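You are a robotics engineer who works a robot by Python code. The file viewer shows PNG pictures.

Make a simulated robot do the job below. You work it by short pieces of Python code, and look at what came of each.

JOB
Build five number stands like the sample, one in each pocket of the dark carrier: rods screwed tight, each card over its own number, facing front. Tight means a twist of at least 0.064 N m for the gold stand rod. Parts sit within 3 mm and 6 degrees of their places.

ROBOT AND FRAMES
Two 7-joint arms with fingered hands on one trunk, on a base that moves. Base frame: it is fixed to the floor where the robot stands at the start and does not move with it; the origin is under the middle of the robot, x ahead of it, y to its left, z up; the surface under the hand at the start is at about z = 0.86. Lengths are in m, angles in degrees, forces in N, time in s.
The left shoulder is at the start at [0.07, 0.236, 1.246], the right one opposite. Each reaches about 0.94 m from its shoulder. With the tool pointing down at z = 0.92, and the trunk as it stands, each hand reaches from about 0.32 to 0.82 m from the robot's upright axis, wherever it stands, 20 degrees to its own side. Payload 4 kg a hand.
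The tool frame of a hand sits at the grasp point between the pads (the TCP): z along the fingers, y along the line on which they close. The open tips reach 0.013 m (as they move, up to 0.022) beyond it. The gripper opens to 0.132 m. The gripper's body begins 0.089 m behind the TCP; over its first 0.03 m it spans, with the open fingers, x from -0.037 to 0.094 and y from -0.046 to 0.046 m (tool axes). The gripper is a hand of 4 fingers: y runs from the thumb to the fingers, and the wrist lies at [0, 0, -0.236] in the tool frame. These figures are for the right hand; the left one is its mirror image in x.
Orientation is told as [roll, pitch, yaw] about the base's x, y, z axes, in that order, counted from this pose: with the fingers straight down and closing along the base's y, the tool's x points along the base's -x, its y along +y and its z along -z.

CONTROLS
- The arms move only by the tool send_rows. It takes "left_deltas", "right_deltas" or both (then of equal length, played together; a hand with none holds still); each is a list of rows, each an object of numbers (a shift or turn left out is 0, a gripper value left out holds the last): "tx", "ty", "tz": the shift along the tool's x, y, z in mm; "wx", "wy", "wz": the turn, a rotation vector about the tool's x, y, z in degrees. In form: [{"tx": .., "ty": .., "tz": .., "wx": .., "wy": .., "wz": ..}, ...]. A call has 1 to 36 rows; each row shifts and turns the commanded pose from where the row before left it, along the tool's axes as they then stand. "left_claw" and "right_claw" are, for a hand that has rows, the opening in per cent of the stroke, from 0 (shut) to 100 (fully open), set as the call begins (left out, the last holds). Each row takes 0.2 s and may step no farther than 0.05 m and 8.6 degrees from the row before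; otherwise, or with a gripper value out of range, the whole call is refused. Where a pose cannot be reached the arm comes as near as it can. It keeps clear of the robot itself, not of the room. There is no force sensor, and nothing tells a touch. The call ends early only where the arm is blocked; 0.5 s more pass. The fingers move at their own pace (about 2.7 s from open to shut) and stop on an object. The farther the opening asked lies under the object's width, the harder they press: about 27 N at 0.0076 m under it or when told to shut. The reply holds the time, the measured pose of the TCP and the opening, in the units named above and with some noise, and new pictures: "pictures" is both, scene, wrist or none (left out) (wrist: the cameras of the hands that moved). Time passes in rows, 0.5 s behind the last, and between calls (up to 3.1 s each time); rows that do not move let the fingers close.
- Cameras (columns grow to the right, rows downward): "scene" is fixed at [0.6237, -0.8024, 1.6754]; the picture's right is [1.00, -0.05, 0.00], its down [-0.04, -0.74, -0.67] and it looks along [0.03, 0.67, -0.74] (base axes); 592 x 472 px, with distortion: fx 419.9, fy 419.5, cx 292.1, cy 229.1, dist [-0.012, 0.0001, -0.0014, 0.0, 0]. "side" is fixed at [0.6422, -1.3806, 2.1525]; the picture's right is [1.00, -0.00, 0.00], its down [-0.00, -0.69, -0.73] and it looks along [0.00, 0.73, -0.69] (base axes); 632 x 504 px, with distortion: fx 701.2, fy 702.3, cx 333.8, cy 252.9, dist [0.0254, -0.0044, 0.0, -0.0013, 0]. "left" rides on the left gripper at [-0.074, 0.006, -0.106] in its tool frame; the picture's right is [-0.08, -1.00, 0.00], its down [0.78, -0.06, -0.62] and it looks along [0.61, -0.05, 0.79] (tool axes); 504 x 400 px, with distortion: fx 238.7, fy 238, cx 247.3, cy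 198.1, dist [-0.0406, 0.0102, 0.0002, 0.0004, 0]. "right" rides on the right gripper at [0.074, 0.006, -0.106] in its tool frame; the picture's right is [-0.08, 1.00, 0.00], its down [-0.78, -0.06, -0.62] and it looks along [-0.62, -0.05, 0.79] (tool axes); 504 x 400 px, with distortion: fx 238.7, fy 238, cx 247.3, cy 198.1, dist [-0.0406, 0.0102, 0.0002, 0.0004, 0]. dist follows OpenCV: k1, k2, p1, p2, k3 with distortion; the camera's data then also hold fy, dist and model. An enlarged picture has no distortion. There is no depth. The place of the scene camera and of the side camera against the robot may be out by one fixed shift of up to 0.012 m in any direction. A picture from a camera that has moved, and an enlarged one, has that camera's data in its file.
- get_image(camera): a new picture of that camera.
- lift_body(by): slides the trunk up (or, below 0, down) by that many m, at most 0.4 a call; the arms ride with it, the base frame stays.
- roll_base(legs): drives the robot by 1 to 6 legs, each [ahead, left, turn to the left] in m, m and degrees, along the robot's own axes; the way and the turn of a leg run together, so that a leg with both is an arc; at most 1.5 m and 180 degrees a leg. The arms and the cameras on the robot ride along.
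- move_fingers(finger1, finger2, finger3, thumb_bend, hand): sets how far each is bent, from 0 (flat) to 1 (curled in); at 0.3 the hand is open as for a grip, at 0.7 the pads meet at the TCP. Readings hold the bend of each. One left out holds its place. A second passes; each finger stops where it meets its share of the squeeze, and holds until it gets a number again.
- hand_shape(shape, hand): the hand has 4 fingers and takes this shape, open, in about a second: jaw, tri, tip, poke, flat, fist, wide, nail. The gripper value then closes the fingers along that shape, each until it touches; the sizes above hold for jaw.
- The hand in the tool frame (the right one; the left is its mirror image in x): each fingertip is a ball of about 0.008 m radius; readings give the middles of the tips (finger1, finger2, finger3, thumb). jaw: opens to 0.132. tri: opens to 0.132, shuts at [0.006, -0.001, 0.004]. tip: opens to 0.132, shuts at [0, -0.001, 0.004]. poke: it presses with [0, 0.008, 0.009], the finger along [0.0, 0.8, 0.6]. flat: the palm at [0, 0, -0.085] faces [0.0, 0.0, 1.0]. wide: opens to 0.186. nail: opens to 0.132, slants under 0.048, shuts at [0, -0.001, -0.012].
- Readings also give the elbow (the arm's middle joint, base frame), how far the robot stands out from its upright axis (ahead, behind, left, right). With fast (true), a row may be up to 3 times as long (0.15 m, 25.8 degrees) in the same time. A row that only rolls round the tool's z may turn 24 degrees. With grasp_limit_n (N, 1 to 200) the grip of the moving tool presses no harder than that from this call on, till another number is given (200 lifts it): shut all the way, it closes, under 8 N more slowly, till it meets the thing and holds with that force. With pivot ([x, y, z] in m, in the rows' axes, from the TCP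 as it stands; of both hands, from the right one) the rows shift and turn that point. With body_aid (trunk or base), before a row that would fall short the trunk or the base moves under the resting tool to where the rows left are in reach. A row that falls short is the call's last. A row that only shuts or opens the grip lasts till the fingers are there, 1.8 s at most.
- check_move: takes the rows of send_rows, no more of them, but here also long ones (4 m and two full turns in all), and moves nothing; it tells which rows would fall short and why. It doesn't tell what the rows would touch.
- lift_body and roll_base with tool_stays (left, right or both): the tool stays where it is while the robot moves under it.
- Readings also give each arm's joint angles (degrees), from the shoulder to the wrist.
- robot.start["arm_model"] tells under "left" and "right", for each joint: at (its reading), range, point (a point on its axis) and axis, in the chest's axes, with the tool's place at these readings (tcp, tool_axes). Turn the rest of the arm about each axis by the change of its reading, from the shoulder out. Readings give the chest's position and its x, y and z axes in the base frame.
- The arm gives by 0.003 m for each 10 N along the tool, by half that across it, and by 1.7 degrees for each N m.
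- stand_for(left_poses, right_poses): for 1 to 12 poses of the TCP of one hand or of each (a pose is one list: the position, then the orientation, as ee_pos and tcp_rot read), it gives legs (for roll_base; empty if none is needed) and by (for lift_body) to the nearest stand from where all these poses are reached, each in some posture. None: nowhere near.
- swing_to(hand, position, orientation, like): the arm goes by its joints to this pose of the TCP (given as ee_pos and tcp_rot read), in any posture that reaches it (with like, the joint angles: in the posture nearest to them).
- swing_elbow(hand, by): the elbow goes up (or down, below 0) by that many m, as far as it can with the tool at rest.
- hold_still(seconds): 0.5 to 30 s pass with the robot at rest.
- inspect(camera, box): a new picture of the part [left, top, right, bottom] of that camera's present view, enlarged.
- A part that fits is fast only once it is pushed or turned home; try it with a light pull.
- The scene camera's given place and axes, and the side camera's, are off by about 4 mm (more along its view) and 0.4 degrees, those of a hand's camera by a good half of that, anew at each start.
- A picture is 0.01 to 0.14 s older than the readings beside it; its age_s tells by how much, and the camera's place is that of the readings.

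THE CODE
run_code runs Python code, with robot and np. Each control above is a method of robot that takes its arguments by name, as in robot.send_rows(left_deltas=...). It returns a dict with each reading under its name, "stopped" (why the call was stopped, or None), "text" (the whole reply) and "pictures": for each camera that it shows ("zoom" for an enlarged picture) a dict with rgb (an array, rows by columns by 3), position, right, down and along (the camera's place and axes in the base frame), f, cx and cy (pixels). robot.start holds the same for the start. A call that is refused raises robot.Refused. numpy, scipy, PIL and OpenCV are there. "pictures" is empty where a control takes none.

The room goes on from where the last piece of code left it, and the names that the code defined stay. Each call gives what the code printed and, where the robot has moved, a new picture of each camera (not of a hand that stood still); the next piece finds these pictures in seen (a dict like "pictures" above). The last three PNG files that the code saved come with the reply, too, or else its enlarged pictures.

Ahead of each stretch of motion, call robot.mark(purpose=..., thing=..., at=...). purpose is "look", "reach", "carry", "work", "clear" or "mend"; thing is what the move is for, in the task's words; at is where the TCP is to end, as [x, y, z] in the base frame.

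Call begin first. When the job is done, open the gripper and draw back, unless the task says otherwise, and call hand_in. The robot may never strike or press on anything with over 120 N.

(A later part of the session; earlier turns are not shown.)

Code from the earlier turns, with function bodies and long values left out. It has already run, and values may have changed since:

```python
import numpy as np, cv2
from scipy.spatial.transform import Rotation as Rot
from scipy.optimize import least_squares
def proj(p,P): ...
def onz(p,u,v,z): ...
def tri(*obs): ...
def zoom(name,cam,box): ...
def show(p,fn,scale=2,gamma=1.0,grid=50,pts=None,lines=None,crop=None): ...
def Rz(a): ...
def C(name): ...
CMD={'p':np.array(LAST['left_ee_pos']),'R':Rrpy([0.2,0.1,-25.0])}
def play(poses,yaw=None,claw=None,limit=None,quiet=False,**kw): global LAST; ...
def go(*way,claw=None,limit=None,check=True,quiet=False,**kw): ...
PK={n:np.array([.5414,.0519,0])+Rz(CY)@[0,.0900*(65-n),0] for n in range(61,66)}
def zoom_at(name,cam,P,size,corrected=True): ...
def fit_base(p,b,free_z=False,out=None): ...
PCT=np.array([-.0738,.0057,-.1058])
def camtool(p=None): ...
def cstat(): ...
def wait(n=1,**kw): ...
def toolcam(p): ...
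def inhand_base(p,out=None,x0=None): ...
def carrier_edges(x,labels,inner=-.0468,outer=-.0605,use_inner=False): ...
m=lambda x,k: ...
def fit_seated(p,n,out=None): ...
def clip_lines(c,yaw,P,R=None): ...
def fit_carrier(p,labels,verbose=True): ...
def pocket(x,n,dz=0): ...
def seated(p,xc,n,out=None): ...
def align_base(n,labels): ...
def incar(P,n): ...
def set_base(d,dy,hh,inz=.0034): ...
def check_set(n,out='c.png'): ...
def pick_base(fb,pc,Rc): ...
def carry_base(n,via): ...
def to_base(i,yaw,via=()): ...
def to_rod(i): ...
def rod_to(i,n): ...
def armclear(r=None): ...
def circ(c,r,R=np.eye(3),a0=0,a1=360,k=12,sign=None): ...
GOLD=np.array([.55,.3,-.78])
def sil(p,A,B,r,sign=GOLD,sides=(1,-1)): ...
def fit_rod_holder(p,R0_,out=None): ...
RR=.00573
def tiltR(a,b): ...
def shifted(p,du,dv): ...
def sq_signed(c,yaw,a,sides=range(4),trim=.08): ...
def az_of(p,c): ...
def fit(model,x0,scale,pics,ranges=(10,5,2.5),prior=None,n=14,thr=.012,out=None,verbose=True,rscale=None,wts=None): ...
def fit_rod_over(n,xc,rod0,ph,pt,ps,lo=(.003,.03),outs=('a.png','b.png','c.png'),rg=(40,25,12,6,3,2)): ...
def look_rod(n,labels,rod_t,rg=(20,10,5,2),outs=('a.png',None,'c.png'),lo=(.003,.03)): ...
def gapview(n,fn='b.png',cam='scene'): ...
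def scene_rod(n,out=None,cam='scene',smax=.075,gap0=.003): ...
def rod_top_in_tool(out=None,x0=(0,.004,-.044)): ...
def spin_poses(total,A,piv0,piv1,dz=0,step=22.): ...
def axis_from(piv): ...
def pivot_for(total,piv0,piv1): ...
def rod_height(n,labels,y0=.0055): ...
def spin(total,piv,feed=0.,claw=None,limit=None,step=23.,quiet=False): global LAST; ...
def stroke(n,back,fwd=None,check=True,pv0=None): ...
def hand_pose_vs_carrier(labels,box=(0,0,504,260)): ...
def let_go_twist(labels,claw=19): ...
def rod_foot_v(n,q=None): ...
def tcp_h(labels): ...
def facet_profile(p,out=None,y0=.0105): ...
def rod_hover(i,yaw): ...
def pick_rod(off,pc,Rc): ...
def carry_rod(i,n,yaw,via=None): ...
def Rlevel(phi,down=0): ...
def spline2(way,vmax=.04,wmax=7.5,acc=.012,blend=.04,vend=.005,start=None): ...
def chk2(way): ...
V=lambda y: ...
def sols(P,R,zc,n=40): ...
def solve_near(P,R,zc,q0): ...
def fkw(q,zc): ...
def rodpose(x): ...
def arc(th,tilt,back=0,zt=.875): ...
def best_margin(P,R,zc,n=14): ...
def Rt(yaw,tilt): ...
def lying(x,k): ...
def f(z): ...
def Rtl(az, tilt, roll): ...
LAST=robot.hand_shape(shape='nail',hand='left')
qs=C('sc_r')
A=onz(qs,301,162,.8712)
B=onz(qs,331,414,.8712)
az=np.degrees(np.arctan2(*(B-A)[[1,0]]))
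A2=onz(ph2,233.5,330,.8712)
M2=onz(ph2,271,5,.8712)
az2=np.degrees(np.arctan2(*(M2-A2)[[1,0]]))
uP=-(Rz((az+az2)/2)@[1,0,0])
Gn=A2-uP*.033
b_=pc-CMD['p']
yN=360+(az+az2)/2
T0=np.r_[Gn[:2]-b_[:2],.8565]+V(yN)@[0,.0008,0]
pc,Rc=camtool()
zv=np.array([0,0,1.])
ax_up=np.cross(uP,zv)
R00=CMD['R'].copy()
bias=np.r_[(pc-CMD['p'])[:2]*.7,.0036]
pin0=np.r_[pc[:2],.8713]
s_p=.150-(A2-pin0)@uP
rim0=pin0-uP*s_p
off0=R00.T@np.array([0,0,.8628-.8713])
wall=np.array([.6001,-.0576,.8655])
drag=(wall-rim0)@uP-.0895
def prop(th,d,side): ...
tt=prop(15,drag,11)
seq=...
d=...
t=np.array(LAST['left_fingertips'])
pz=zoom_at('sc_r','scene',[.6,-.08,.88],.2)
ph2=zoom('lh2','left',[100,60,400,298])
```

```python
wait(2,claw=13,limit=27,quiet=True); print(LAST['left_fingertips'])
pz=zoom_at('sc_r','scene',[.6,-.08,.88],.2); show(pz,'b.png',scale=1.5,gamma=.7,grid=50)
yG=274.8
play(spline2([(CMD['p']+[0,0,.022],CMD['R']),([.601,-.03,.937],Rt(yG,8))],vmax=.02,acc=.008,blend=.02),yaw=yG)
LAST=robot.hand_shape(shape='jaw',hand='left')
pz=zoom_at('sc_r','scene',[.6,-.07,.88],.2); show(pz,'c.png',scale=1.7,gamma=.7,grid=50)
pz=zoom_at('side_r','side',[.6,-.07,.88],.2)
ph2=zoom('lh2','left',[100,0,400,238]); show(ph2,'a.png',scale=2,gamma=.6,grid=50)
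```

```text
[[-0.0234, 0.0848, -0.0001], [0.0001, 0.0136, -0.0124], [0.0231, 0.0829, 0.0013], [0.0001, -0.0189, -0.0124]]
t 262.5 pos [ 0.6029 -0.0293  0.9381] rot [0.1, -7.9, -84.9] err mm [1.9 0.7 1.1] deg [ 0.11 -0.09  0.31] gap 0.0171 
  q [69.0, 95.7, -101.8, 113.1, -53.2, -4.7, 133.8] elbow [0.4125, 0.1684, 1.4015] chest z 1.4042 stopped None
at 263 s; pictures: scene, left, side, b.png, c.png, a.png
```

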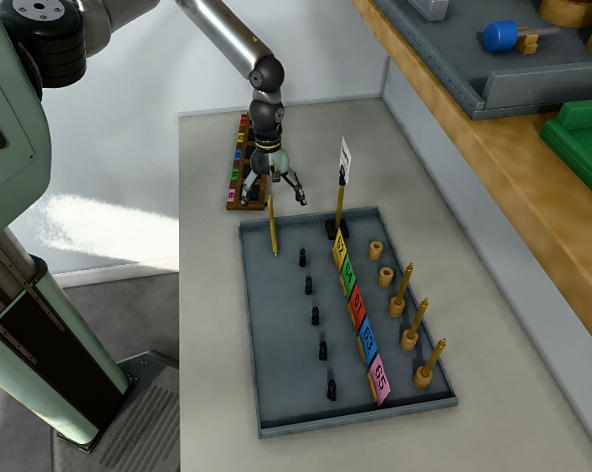

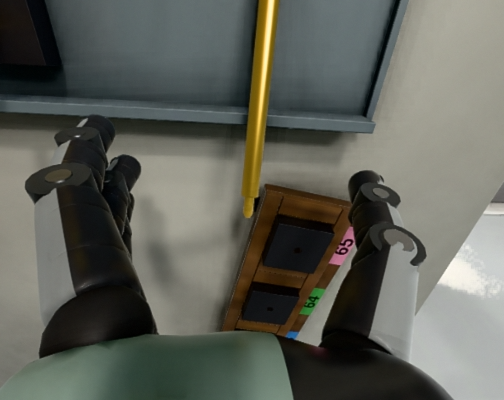

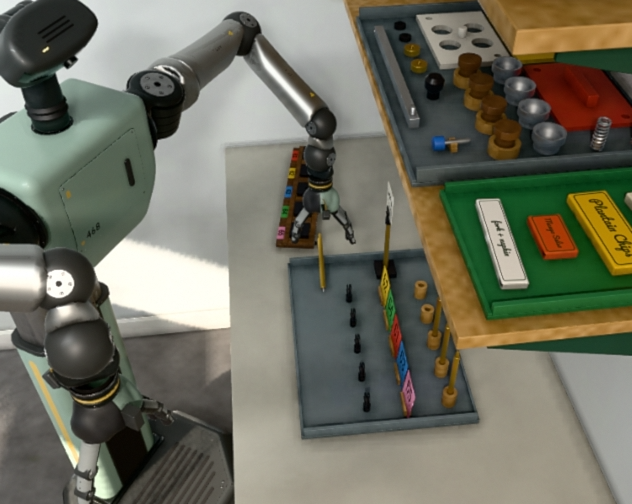

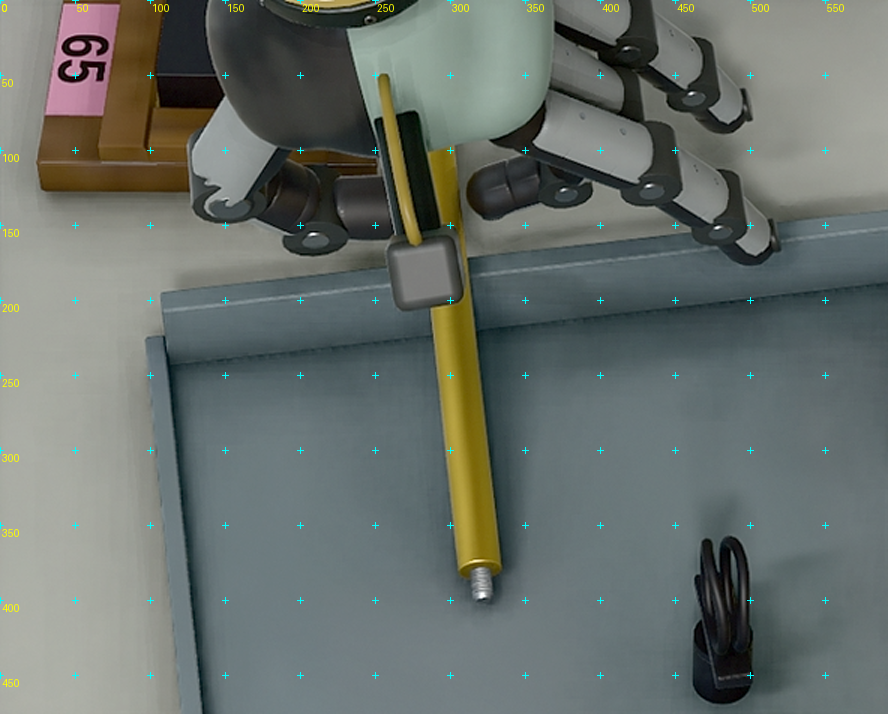

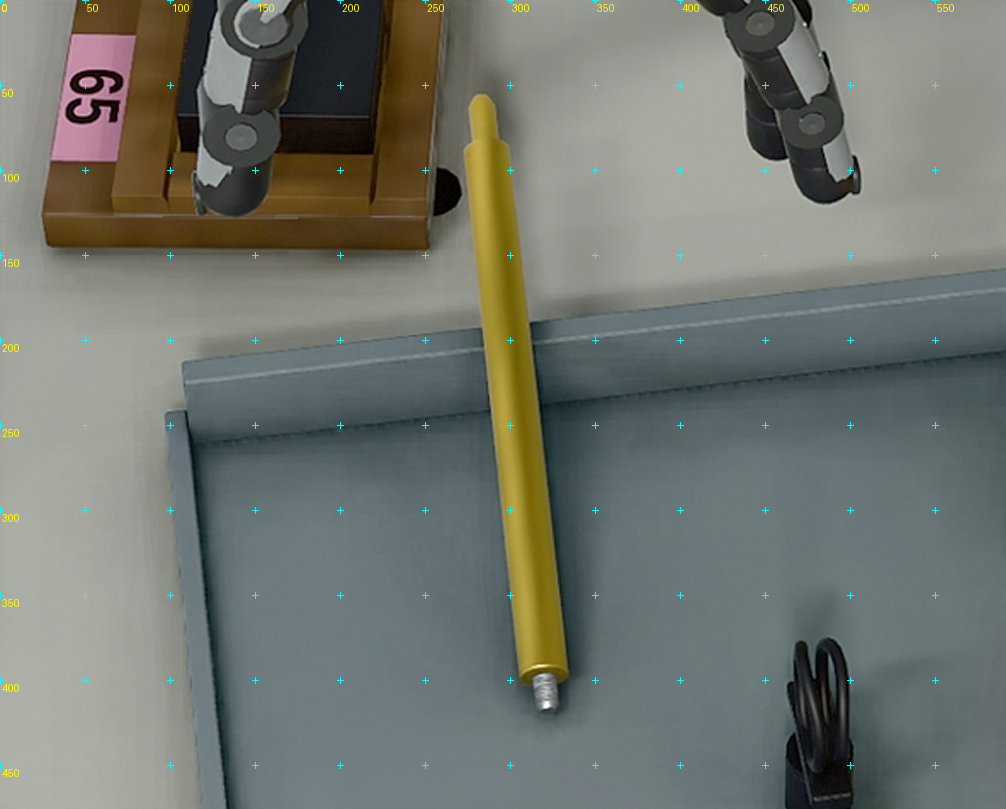

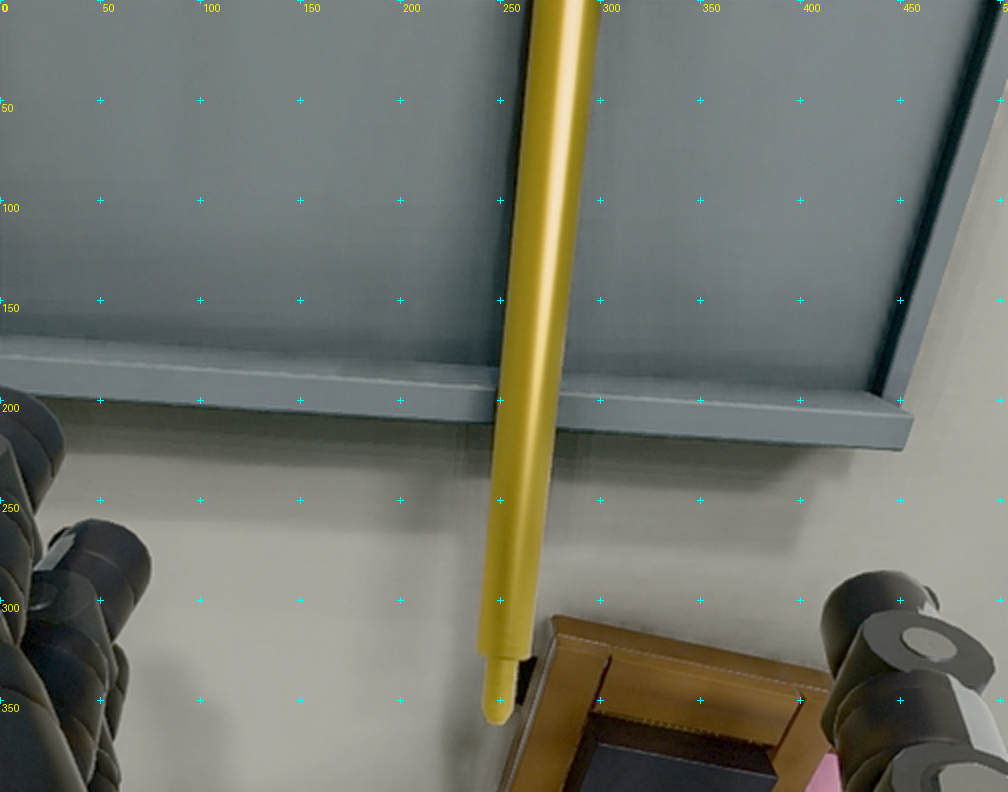

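```python
qs=C('sc_r'); qd=C('side_r')
def rodaxis(x):
    el,az=np.radians(x[3:5]); return np.array(x[:3]),np.array([np.cos(el)*np.cos(az),np.cos(el)*np.sin(az),np.sin(el)])
def f(z):
    o,a=rodaxis(z*[.001,.001,.001,1,1]); at=lambda s:o+a*s
    return np.r_[proj(qs,at(0))[0]-[319.7,395.5],proj(qs,at(.15))[0]-[286,88],proj(qs,at(.1662))[0]-[283,59],proj(qs,at(-.0095))[0]-[321.5,414.5],proj(ph2,at(.15))[0]-[251.5,324],proj(ph2,at(.1662))[0]-[248,358.5]]
s=least_squares(f,[610,-145,871,15,95]); print(s.x.round(1),s.fun.round(1))
o,a=rodaxis(s.x*[.001,.001,.001,1,1])
pz=zoom_at('sc_k','scene',[.595,.02,.865],.05); show(pz,'a.png',scale=1.5,gamma=.6,grid=0)
p0=robot.start['pictures']['scene']; u,v=proj(p0,[.595,.02,.865])[0].astype(int); show(p0,'b.png',scale=6,gamma=.7,grid=0,crop=(u-60,v-100,u+50,v+30))
```

```text
[ 607.4 -158.8  882.3   12.3   93.8] [-0.2 -1.   0.7  1.2  0.4 -0.4  0.2  0.8  0.6 -0.5  0.3  1.2]
at 263 s; pictures: a.png, b.png
```

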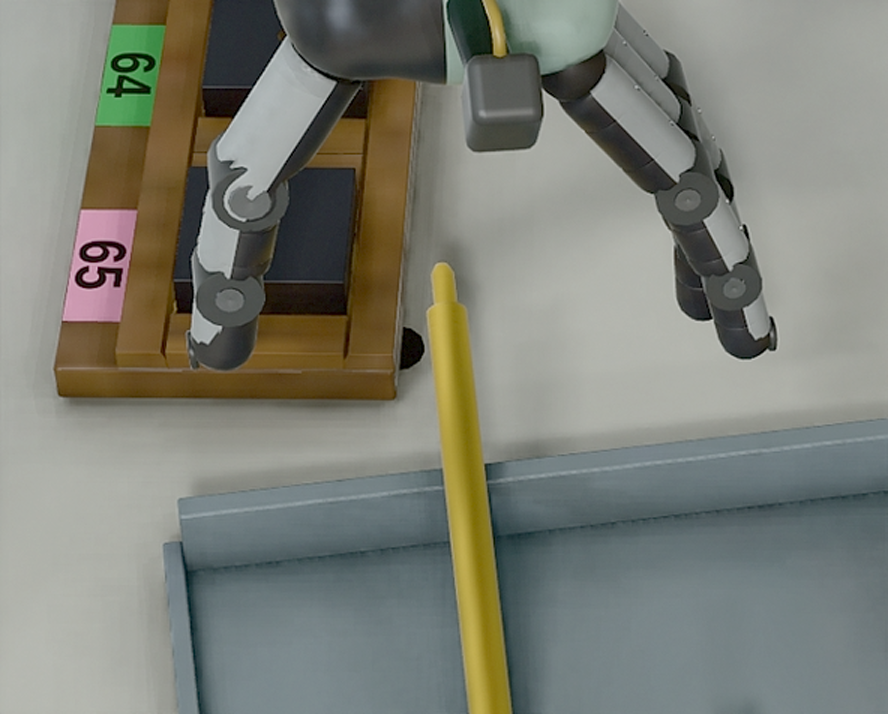

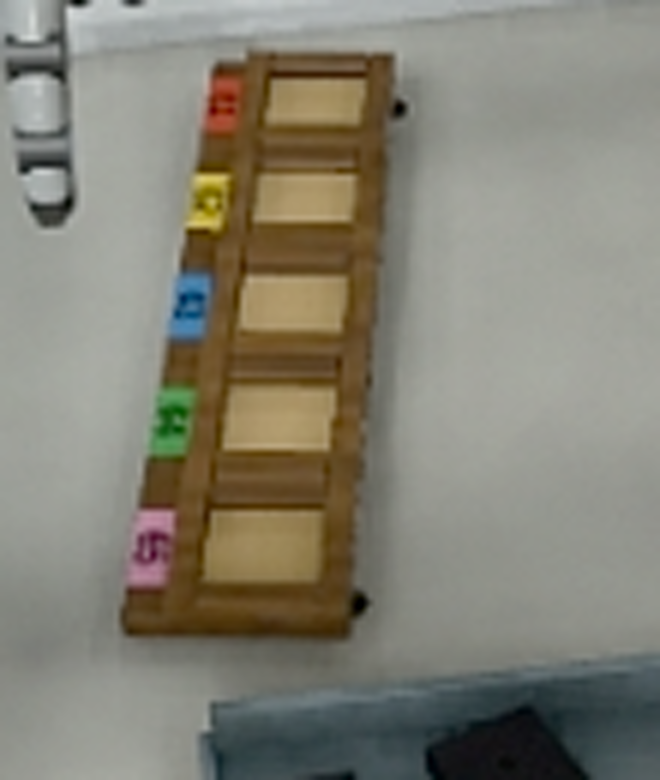

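```python
def f2(z): return np.r_[f(z),(z[2]-871.1)*3]
s=least_squares(f2,[610,-145,871,15,95]); print(s.x.round(1),s.fun.round(1))
o,a=rodaxis(s.x*[.001,.001,.001,1,1]); oR,aR=o,a
print('wall crossing s',(np.array([.6001,-.0576,.889])-o)@a,'height of axis above edge',np.linalg.norm(np.cross(np.array([.6001,-.0576,.889])-o,a)))
sp=.118; Pp=o+a*sp; yG=180+s.x[4]; print('pinch',Pp,yG)
for tl in(60,64,68,74):
    R=Rt(yG,tl); T=Pp-R@[0,.001,.004]
    way=[(T+[0,.005,.04],Rt(yG,tl*.7)),(T+[0,0,.02],R),(T,R),(T+[0,0,.04],R),([.60,0.0,1.0],Rt(yG,tl-25)),([.585,.08,1.05],Rt(yG,tl-60)),([.56,.32,1.04],Rt(yG,tl-75)),([.56,.32,1.012],Rt(yG,tl-75))]
    print(tl,chk2(way),'palm low',(T+R@[.04,0,-.089]).round(3),'f3',(T+R@[.023,0,.005]).round(3),'f1',(T+R@[-.023,0,.005]).round(3))
```

```text
[ 607.3 -151.4  871.6   13.4   94. ] [-0.1  1.2 -0.3  3.3 -0.7  1.7  0.4  3.  -1.1  4.1 -0.9  3.9  1.6]
wall crossing s 0.09557202800262452 height of axis above edge 0.005024643519661121
pinch [ 0.5992 -0.037   0.8991] 274.00919128451574
60 every row is in reach palm low [0.591 0.063 0.911] f3 [ 0.597 -0.026  0.879] f1 [ 0.599 -0.049  0.918]
64 every row is in reach palm low [0.591 0.064 0.904] f3 [ 0.598 -0.028  0.878] f1 [ 0.599 -0.048  0.919]
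68 every row is in reach palm low [0.591 0.064 0.897] f3 [ 0.598 -0.029  0.877] f1 [ 0.599 -0.047  0.92 ]
74 every row is in reach palm low [0.591 0.063 0.886] f3 [ 0.598 -0.032  0.877] f1 [ 0.599 -0.044  0.921]
at 263 s; pictures: scene, side
```

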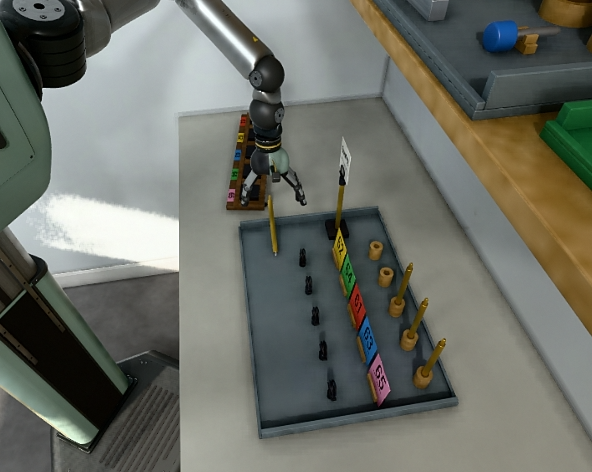

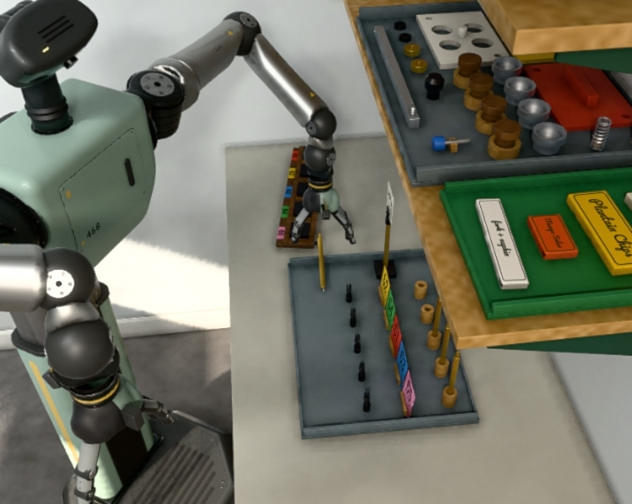

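```python
TL=62; RG=Rt(yG,TL); Pp=o+a*.119+[0,.0015,0]; TG=Pp-RG@[0,.001,.004]-[.0018,0,.0015]
robot.mark(purpose='mend',thing='gold stand rod',at=TG.round(3).tolist())
poses=spline2([(TG+[0,.004,.05],Rt(yG,35)),(TG+[0,.002,.03],Rt(yG,TL-3)),(TG+[0,0,.008],RG)],vmax=.03,wmax=6,acc=.008,blend=.02,vend=.004); print(len(poses),chk2(poses))
play(poses,yaw=yG,claw=24,limit=27); pc,Rc=cstat(); print(LAST['left_fingertips'])
ph2=zoom('lh2','left',[110,60,400,290]); show(ph2,'a.png',scale=2,gamma=.6,grid=50)
pz=zoom_at('sc_r','scene',[.6,-.05,.89],.2); show(pz,'c.png',scale=1.7,gamma=.7,grid=50)
```

```text
13 every row is in reach
t 267.1 pos [ 0.5957 -0.0305  0.9093] rot [-0.4, -62.1, -85.4] err mm [-0.4  0.5  1.6] deg [-0.11  0.18  0.24] gap 0.0313 
  q [46.1, 79.4, -133.6, 69.8, 57.2, 53.3, 163.3] elbow [0.4537, 0.1309, 1.3264] chest z 1.3999 stopped None
  cam-derived tcp [ 0.5961 -0.0328  0.9082] err mm [ 0.  -1.8  0.5] deg [-0.13  0.28  0.37]
[[-0.023, 0.0241, 0.0056], [-0.0004, 0.0246, 0.0051], [0.0232, 0.0231, 0.004], [-0.0003, -0.0254, 0.0035]]
at 267 s; pictures: scene, left, side, a.png, c.png
```

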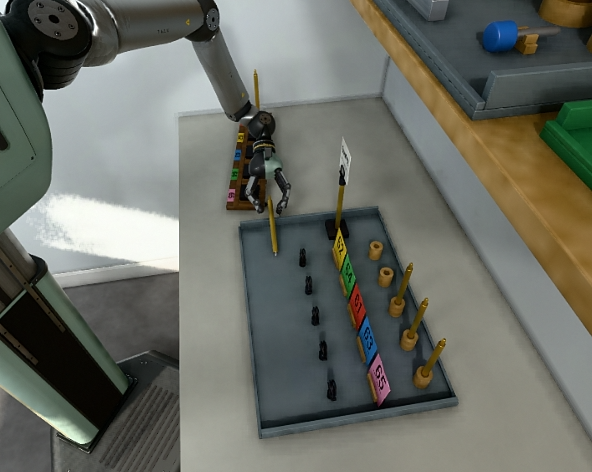

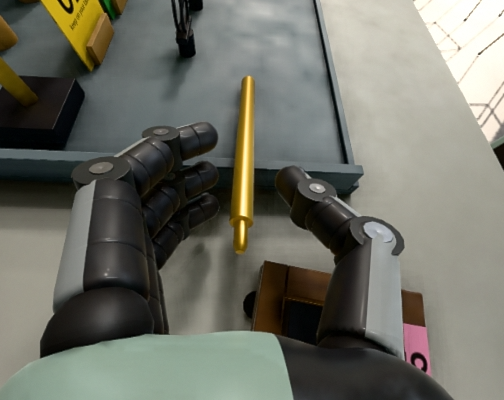

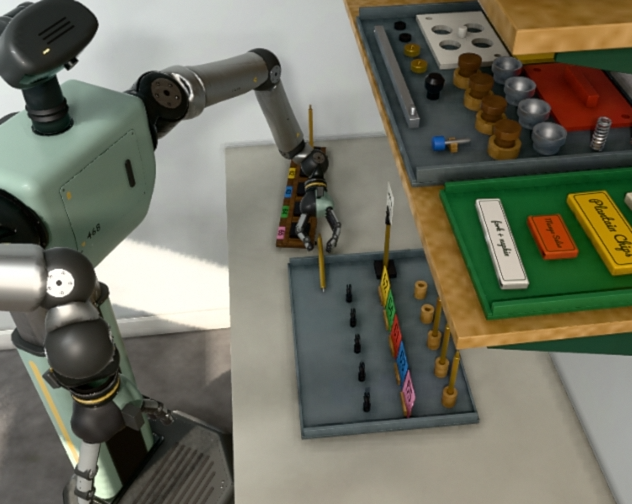

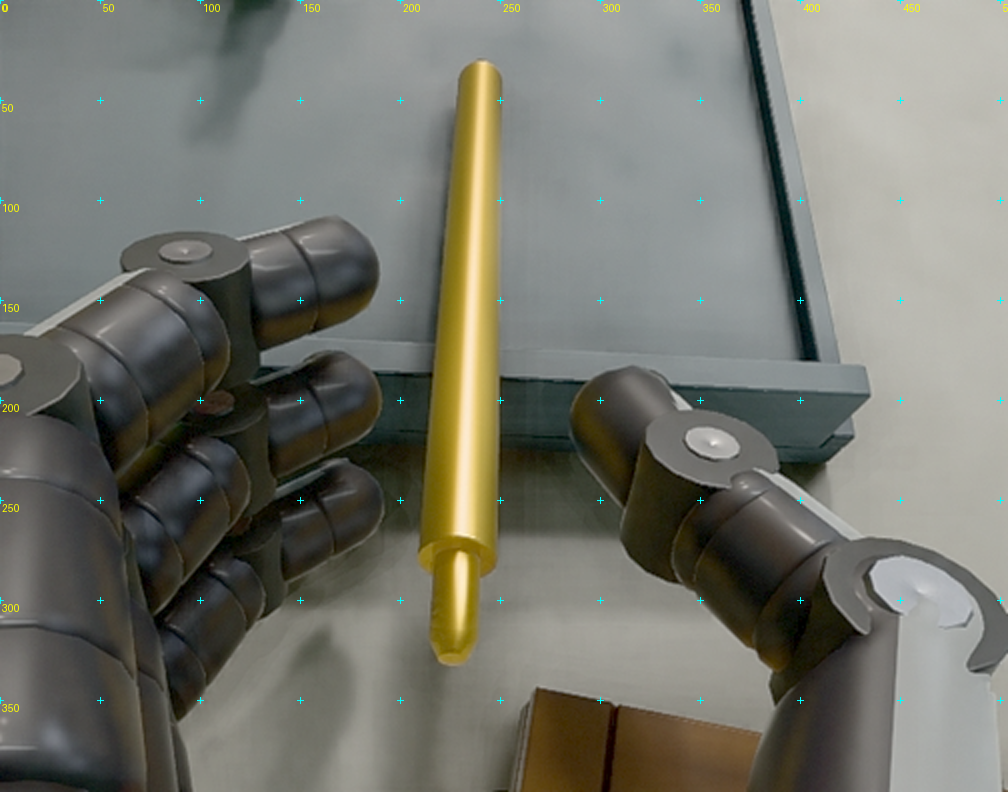

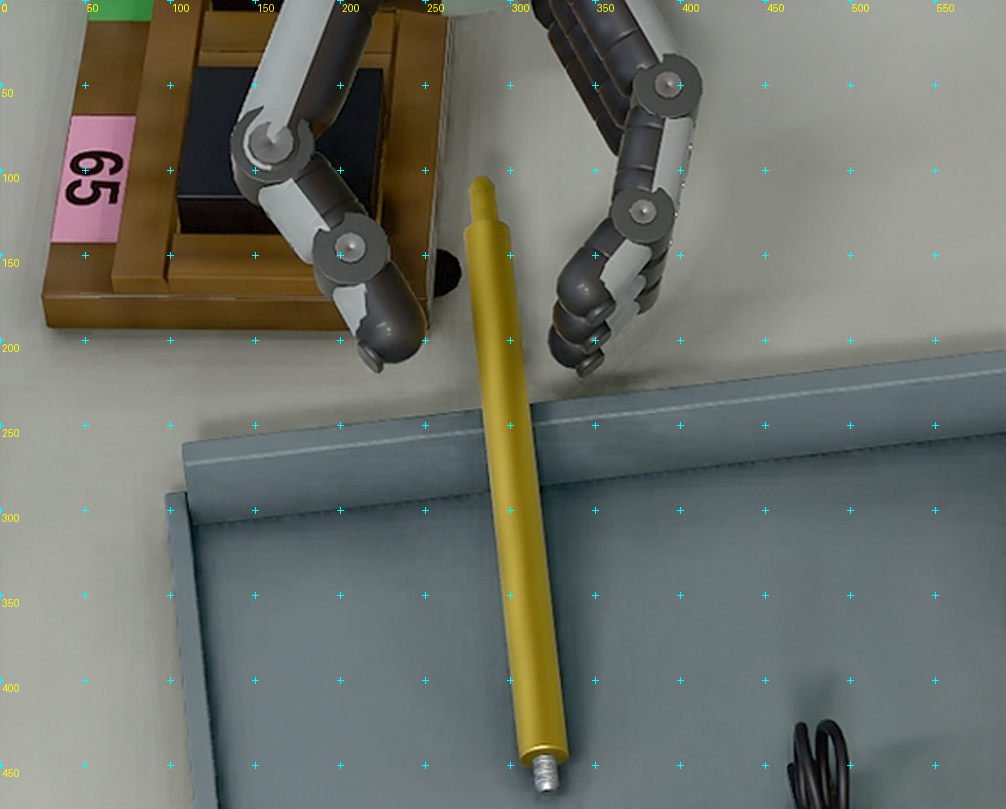

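```python
q=toolcam(ph2); tips=np.array(LAST['left_fingertips'])
tipn=np.array([[-.023,.024,.005],[0,.024,.005],[.023,.024,.005],[0,-.0254,.0035]])
obs=np.array([[162.5,135],[166,200],[169.5,252],[314,211]])
print('predicted',proj(q,tipn).round(1),'radius px per 8mm',[round(.008*q['f']/np.linalg.norm(t-PCT),1) for t in tipn])
s=least_squares(lambda z:(proj(q,tipn+z*.001)-obs).ravel(),[0,0,0]); print('balls appear shifted by',s.x.round(1),s.fun.round(1)); dB=s.x*.001
def rodt(x):
    a=np.array([np.tan(np.radians(x[3])),np.tan(np.radians(x[4])),-1.]); a/=np.linalg.norm(a); return np.array(x[:3]),a   # shoulder centre, direction toward peg
def m(x,k):
    o,a=rodt(x); at=lambda s:o+a*(s-.15); v=PCT-o; v-=a*(v@a); v/=np.linalg.norm(v); Rr=np.c_[v,np.cross(a,v),a]
    return q,sil(q,at(.003),at(.05),RR)+sil(q,at(.05),at(.10),RR)+sil(q,at(.10),at(.148),RR)+circ(at(.0002),RR,Rr,-60,60,3,GOLD)+circ(at(.1498),RR,Rr,100,130,1,GOLD)+circ(at(.1498),RR,Rr,-130,-100,1,GOLD)+circ(at(.1662),.0021,Rr,130,230,2,GOLD)
def f(z):
    o,a=rodt(z*[.001,.001,.001,1,1]); return np.r_[proj(q,o)[0]-[228.5,278.5],proj(q,o+a*.0162)[0]-[226,328],proj(q,o-a*.15)[0]-[240.3,40],(z[3]-14.6)*.5]
s=least_squares(f,[15,0,-20,14,0]); print(s.x.round(1),s.fun.round(1))
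x=fit(m,s.x*[.001,.001,.001,1,1],[.001]*3+[1,1],[ph2],ranges=(5,3,2),n=10,out='a.png'); print(x)
o,a=rodt(x); pc,Rc=camtool(ph2); print('world shoulder',pc+Rc@o,'lower end',pc+Rc@(o-a*.15),'dir',Rc@a)
for nm,d in(('camera frame',0*dB),('ball-corrected',dB)):
    oo=o-d; s_=(.0045-oo[2])/a[2]; print(nm,'axis at pinch plane',((oo+a*s_)*1000).round(1),'from shoulder',round(-s_*1000,1))
```

```text
predicted [[163.5 137.3]
 [166.2 202.9]
 [168.5 255.8]
 [315.1 214.9]] radius px per 8mm [np.float64(26.0), np.float64(23.8), np.float64(21.6), np.float64(23.6)]
balls appear shifted by [-0.1  0.3  1.8] [ 1.  -0.5  0.2 -0.3 -1.1  0.4 -0.4  0.6]
[ 11.1   2.3 -17.6  14.1   0.5] [-0.   0.1  0.  -0.1  0.  -0.  -0.3]
  fit: n [(130, 130)] median px [np.float64(0.3)]
[ 0.0163  0.0022 -0.0134 15.647   0.3369]
world shoulder [ 0.5968 -0.0132  0.9001] lower end [ 0.607  -0.1595  0.8683] dir [-0.0678  0.9749  0.2121]
camera frame axis at pinch plane [11.3  2.1  4.5] from shoulder 18.6
ball-corrected axis at pinch plane [10.8  1.8  4.5] from shoulder 20.4
at 267 s; pictures: a.png
```

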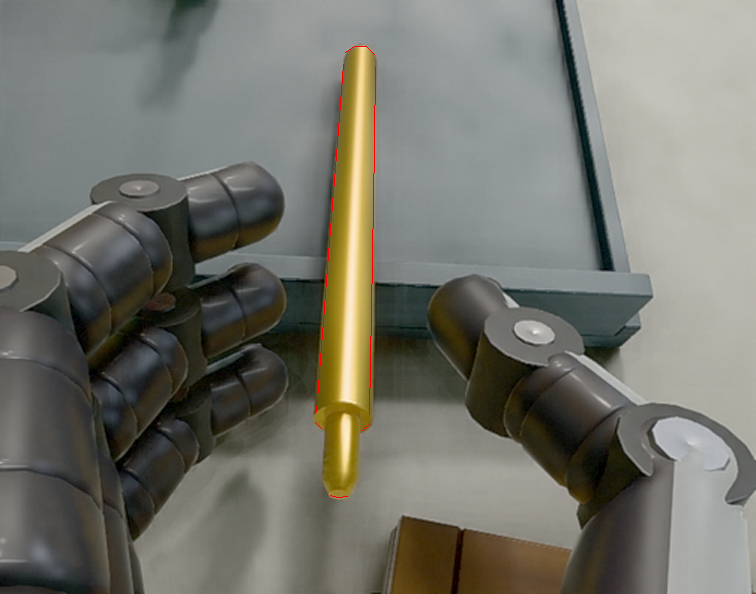

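```python
qs=C('sc_r'); pc,Rc=camtool(ph2); tt=lambda X:(Rc.T@(X-pc)*1000).round(1)
for nm,us,uh in(('thumb',(229.4,194.7),(314,211)),('f1',(342.5,168.5),(162.5,135)),('peg tip',(283.2,107),(226,328)),('shoulder',(286.5,137),(228.5,278.5)),('lower end',(319.7,443),(240.3,40)),('wall corner out',(107.6,260.5),(434.5,198)),('wall corner in',(108.5,272.5),(432,183))):
    X,e=tri((qs,*us),(ph2,*uh)); print(nm,X,e,'tool',tt(X))
p6=zoom('lh6','left',[200,200,284,267]); show(p6,'a.png',scale=1.5,gamma=.8,grid=50)
pz=zoom_at('sc_r6','scene',[.6,-.02,.9],.1); show(pz,'c.png',scale=5,gamma=.7,grid=25,crop=(190,130,390,300))
```

```text
thumb [ 0.5718 -0.0392  0.9068] [0.3, 0.3] tool [ -0.8 -24.7   4.7]
f1 [ 0.6215 -0.0461  0.927 ] [0.0, 0.0] tool [-23.9  24.2   4.6]
peg tip [0.5962 0.0049 0.9158] [0.3, 0.3] tool [ 10.8   2.9 -36.8]
shoulder [ 0.5972 -0.0102  0.912 ] [0.3, 0.3] tool [  7.2   2.8 -21.6]
lower end [ 0.6069 -0.1529  0.8744] [0.5, 0.5] tool [-26.5   1.7 122.4]
wall corner out [ 0.5195 -0.0611  0.8911] [0.7, 0.7] tool [  5.  -78.5  27.9]
wall corner in [ 0.52   -0.068   0.8911] [0.6, 0.6] tool [  1.8 -78.6  34.1]
at 267 s; pictures: a.png, c.png
```

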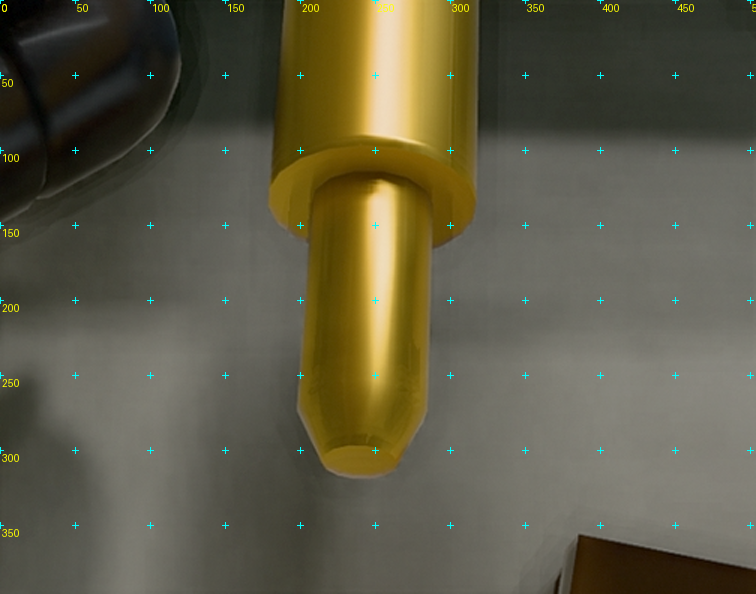

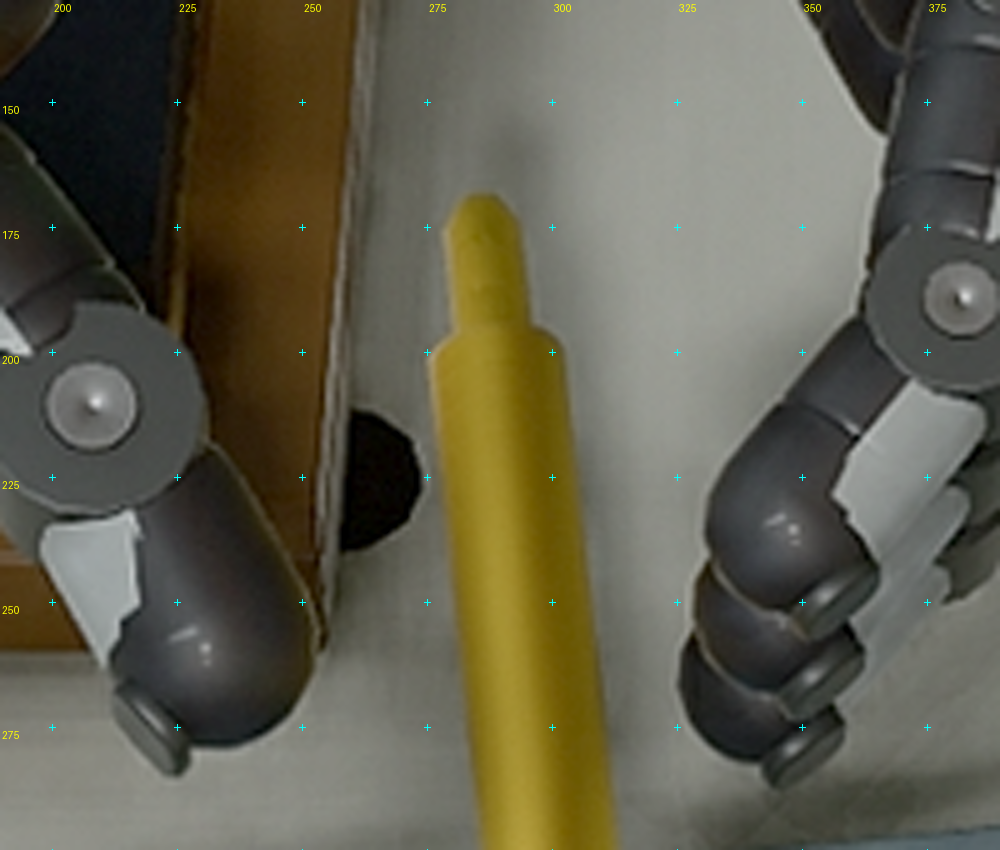

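```python
P=CMD['p']+CMD['R']@[.0033,-.001,0]
play([(P,CMD['R'])],quiet=True); pc1,Rc1=cstat(); print('moved in tool',(Rc.T@(pc1-pc)*1000).round(1))
wait(3,claw=0,limit=27); t=np.array(LAST['left_fingertips']); print(t,np.linalg.norm(t[1]-t[3])); pc1,Rc1=cstat(); print('moved in tool',(Rc.T@(pc1-pc)*1000).round(1))
ph3=zoom('lh3','left',[110,60,400,290]); show(ph3,'a.png',scale=2,gamma=.6,grid=50)
pz=zoom_at('sc_r','scene',[.6,-.05,.89],.2); show(pz,'c.png',scale=1.7,gamma=.7,grid=50)
```

```text
cam-derived tcp [ 0.5959 -0.0291  0.9058] err mm [0.9 0.4 1.1] deg [-0.15  0.26  0.33]
moved in tool [ 3.8  0.1 -2.1]
t 269.6 pos [ 0.5965 -0.0288  0.9059] rot [-0.5, -62.1, -85.4] err mm [1.5 0.8 1.1] deg [-0.12  0.23  0.15] gap 0.0021 
  q [43.6, 78.6, -132.0, 68.2, 59.0, 53.2, 164.6] elbow [0.4505, 0.133, 1.3193] chest z 1.3999 stopped None
[[-0.0225 -0.0009 -0.0005]
 [-0.0001  0.0199  0.0078]
 [ 0.0229 -0.0053 -0.0002]
 [ 0.0001 -0.0041  0.0002]] 0.025175384803414625
  cam-derived tcp [ 0.5959 -0.0291  0.9059] err mm [0.9 0.5 1.1] deg [-0.13  0.24  0.35]
moved in tool [ 3.8  0.1 -2.2]
at 270 s; pictures: scene, left, side, a.png, c.png
```

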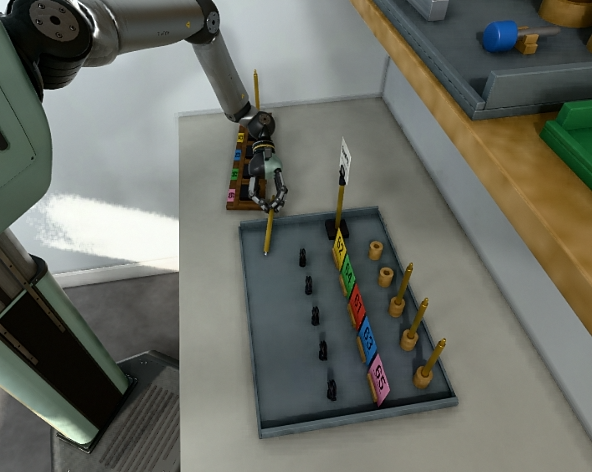

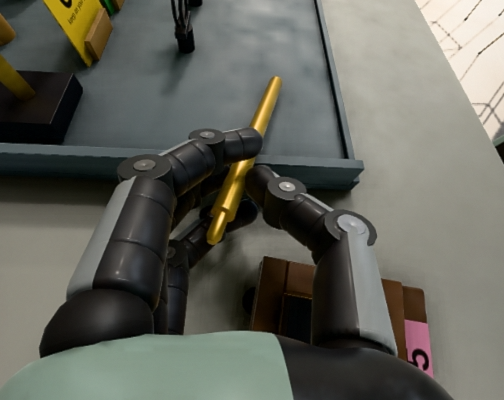

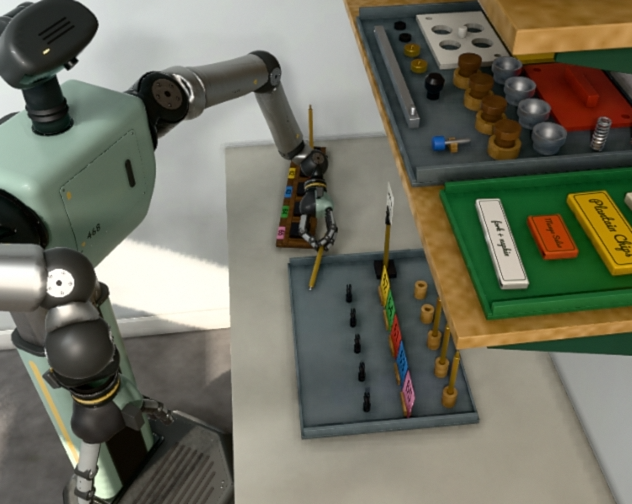

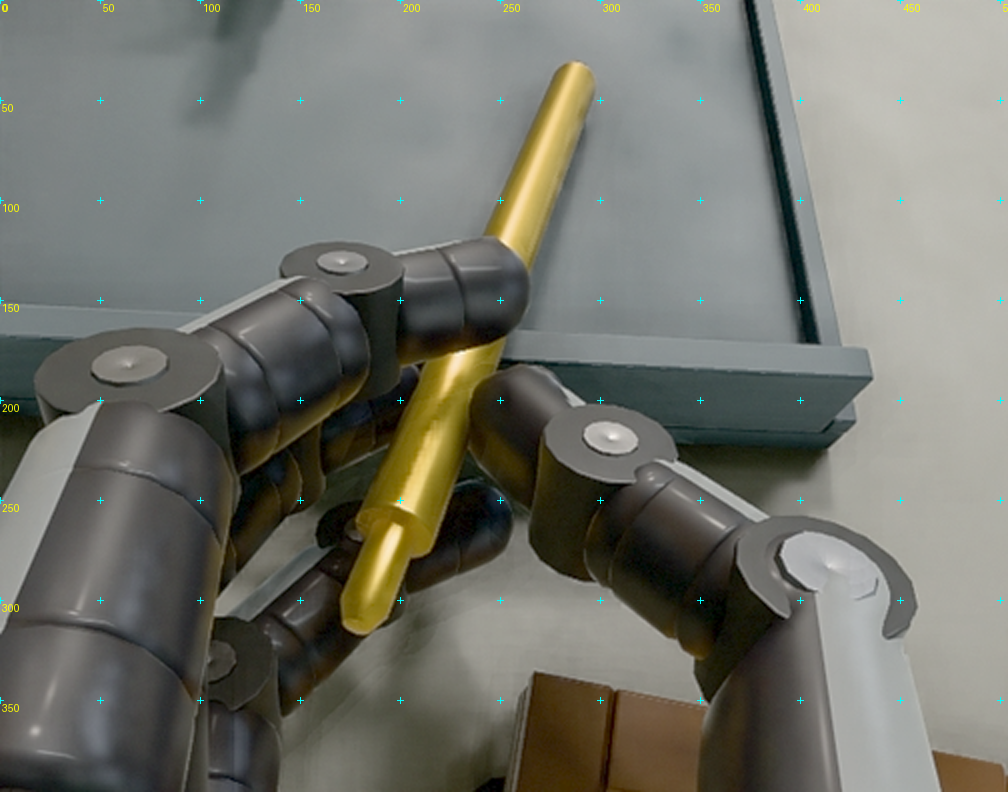

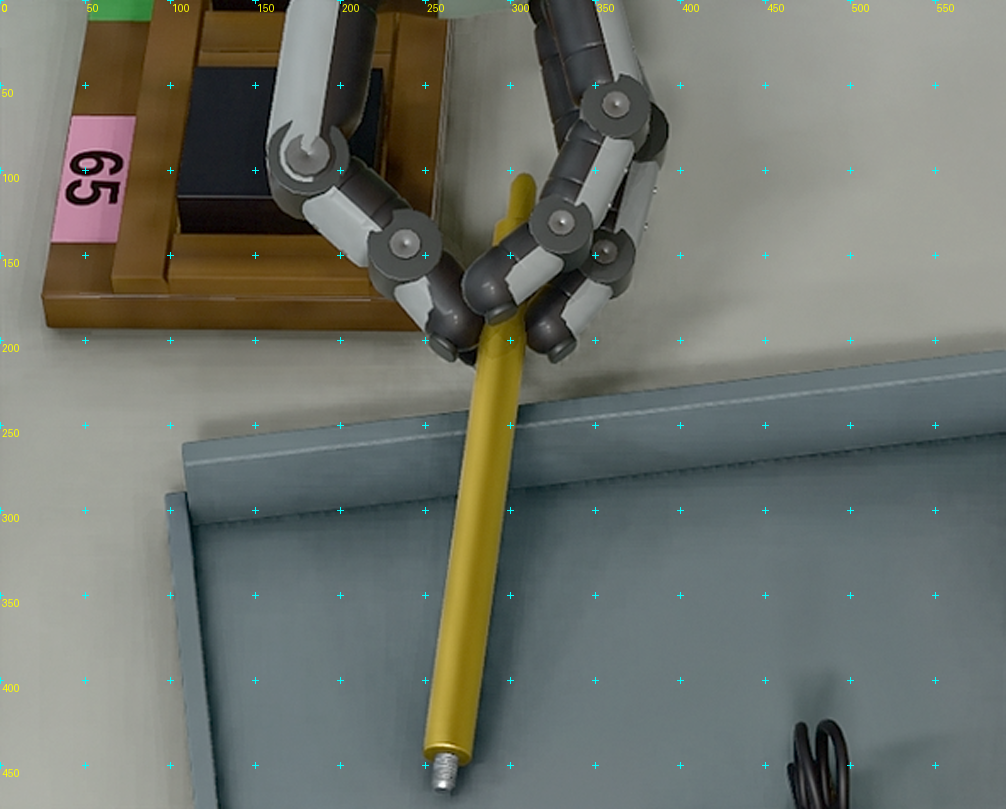

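```python
ph4=zoom('lh4','left',[110,60,400,290]); show(ph4,'a.png',scale=2,gamma=.6,grid=50)
print('change',np.abs(ph4['rgb'].astype(float)-ph3['rgb']).mean())
qs=C('sc_r'); pc,Rc=camtool(ph3); tt=lambda X:(Rc.T@(X-pc)*1000).round(1)
for nm,us,uh in(('thumb',(265.5,186.5),(264,211)),('peg tip',(307.5,105),(178.5,312.5)),('shoulder',(304,135),(196.5,266)),('lower end',(263,442.5),(287,41))):
    X,e=tri((qs,*us),(ph3,*uh)); print(nm,X,e,'tool',tt(X))
```

```text
change 5.5377435064935066
thumb [ 0.5878 -0.0329  0.9046] [0.1, 0.1] tool [-0.3 -8.4  3.5]
peg tip [0.608  0.0064 0.9152] [0.7, 0.7] tool [  7.9  14.7 -34.8]
shoulder [ 0.6058 -0.0085  0.9112] [0.5, 0.5] tool [  4.5  11.4 -20. ]
lower end [ 0.583  -0.1509  0.874 ] [1.0, 1.0] tool [-28.1 -22.  121.5]
at 270 s; pictures: a.png
```

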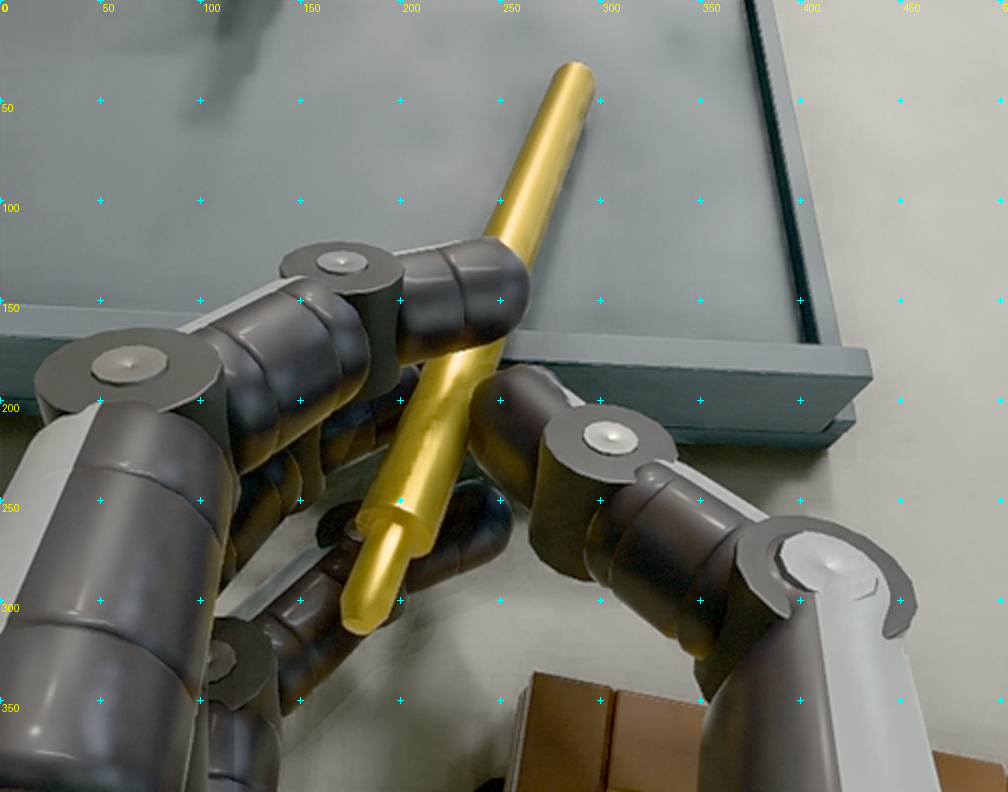

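```python
rod_t=(np.array([-.0277,-.022,.1222]),np.array([.0326,.0334,-.1415])/np.linalg.norm([.0326,.0334,.1415]))   # lower end, direction to the peg (tool frame)
def Rup(yaw,ax):  # hand pose that holds the rod upright
    d=-ax; w=np.cross(d,[0,0,1]); return V(yaw)@Rot.from_rotvec(w/np.linalg.norm(w)*np.arccos(d[2])).as_matrix()
def stand_pose(end,yaw,rt):
    R=Rup(yaw,rt[1]); return np.array(end)-R@rt[0],R
def slerp(Ra,Rb,t): return Ra@Rot.from_rotvec(Rot.from_matrix(Ra.T@Rb).as_rotvec()*t).as_matrix()
for yI in(290,320,345):
    Hh=np.r_[PK[62][:2]+[-.0015,0],.8935+.0095+.006]; Ph,Rh=stand_pose(Hh,yI,rod_t); Rm=Rup(285,rod_t[1]); R0_=CMD['R']; p_=CMD['p']
    way=[(p_+[0,0,.035],R0_),([.598,-.015,.99],slerp(R0_,Rm,.25)),([.59,.03,1.045],slerp(R0_,Rm,.65)),([.575,.14,1.055],Rm),(Ph+[0,-.01,.012],Rh),(Ph,Rh)]
    poses=spline2(way,vmax=.035,wmax=6,acc=.008,blend=.035,vend=.004)
    tw=[stand_pose(Hh-[0,0,.012],yI-k*25,rod_t) for k in range(0,9)]
    print(yI,len(poses),chk2(poses),'|',chk2(way+tw))
print([ (P+R@(rod_t[0]-rod_t[1]*.0095)).round(3).tolist() for P,R in poses[:14]])
```

```text
290 23 every row is in reach | every row is in reach
320 24 every row is in reach | every row is in reach
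345 28 every row is in reach | every row is in reach
[[0.58, -0.161, 0.877], [0.58, -0.161, 0.893], [0.582, -0.156, 0.905], [0.586, -0.147, 0.908], [0.589, -0.137, 0.911], [0.592, -0.124, 0.913], [0.593, -0.108, 0.913], [0.593, -0.09, 0.914], [0.594, -0.071, 0.915], [0.594, -0.051, 0.918], [0.593, -0.026, 0.92], [0.592, 0.006, 0.919], [0.589, 0.043, 0.917], [0.586, 0.08, 0.916]]
at 270 s; pictures: scene, side
```

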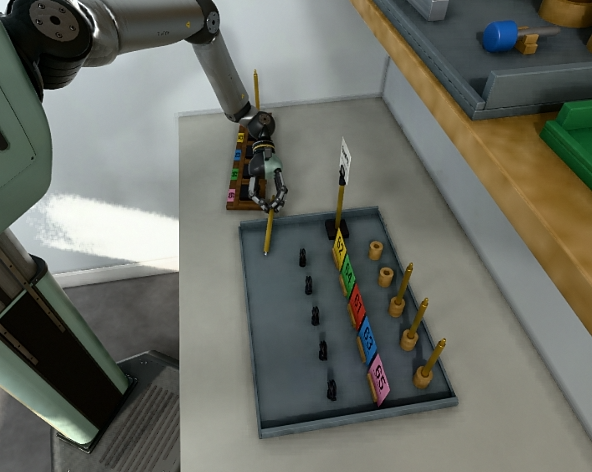

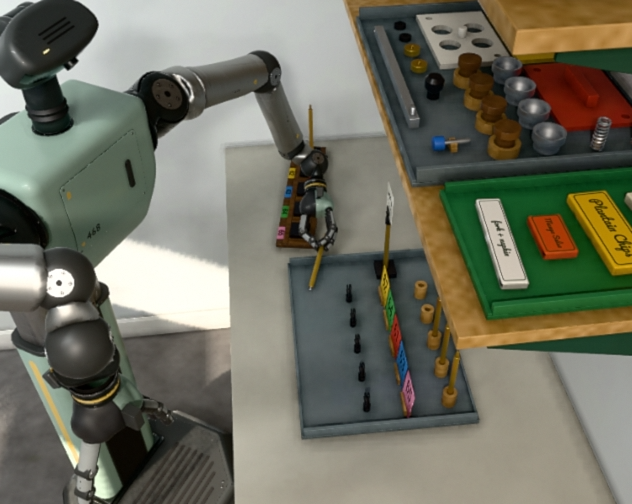

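```python
robot.mark(purpose='mend',thing='gold stand rod',at=Ph.round(3).tolist())
p_=CMD['p'].copy(); play([(p_+[0,0,dz],CMD['R']) for dz in(.004,.012,.02)]); print(LAST['left_fingertips'])
ph4=zoom('lh4','left',[110,60,400,290]); show(ph4,'a.png',scale=2,gamma=.6,grid=50)
```

```text
t 270.7 pos [ 0.5975 -0.0292  0.9268] rot [-0.4, -62.0, -85.2] err mm [2.5 0.4 2. ] deg [-0.01  0.19  0.44] gap 0.0 
  q [50.8, 84.4, -132.5, 75.7, 46.5, 55.7, 156.0] elbow [0.4412, 0.1449, 1.3494] chest z 1.4001 stopped None
[[-0.0233, -0.0069, -0.0013], [-0.0001, 0.0199, 0.0078], [0.0233, -0.0093, -0.0011], [0.0008, -0.0024, 0.0015]]
at 271 s; pictures: scene, left, side, a.png
```

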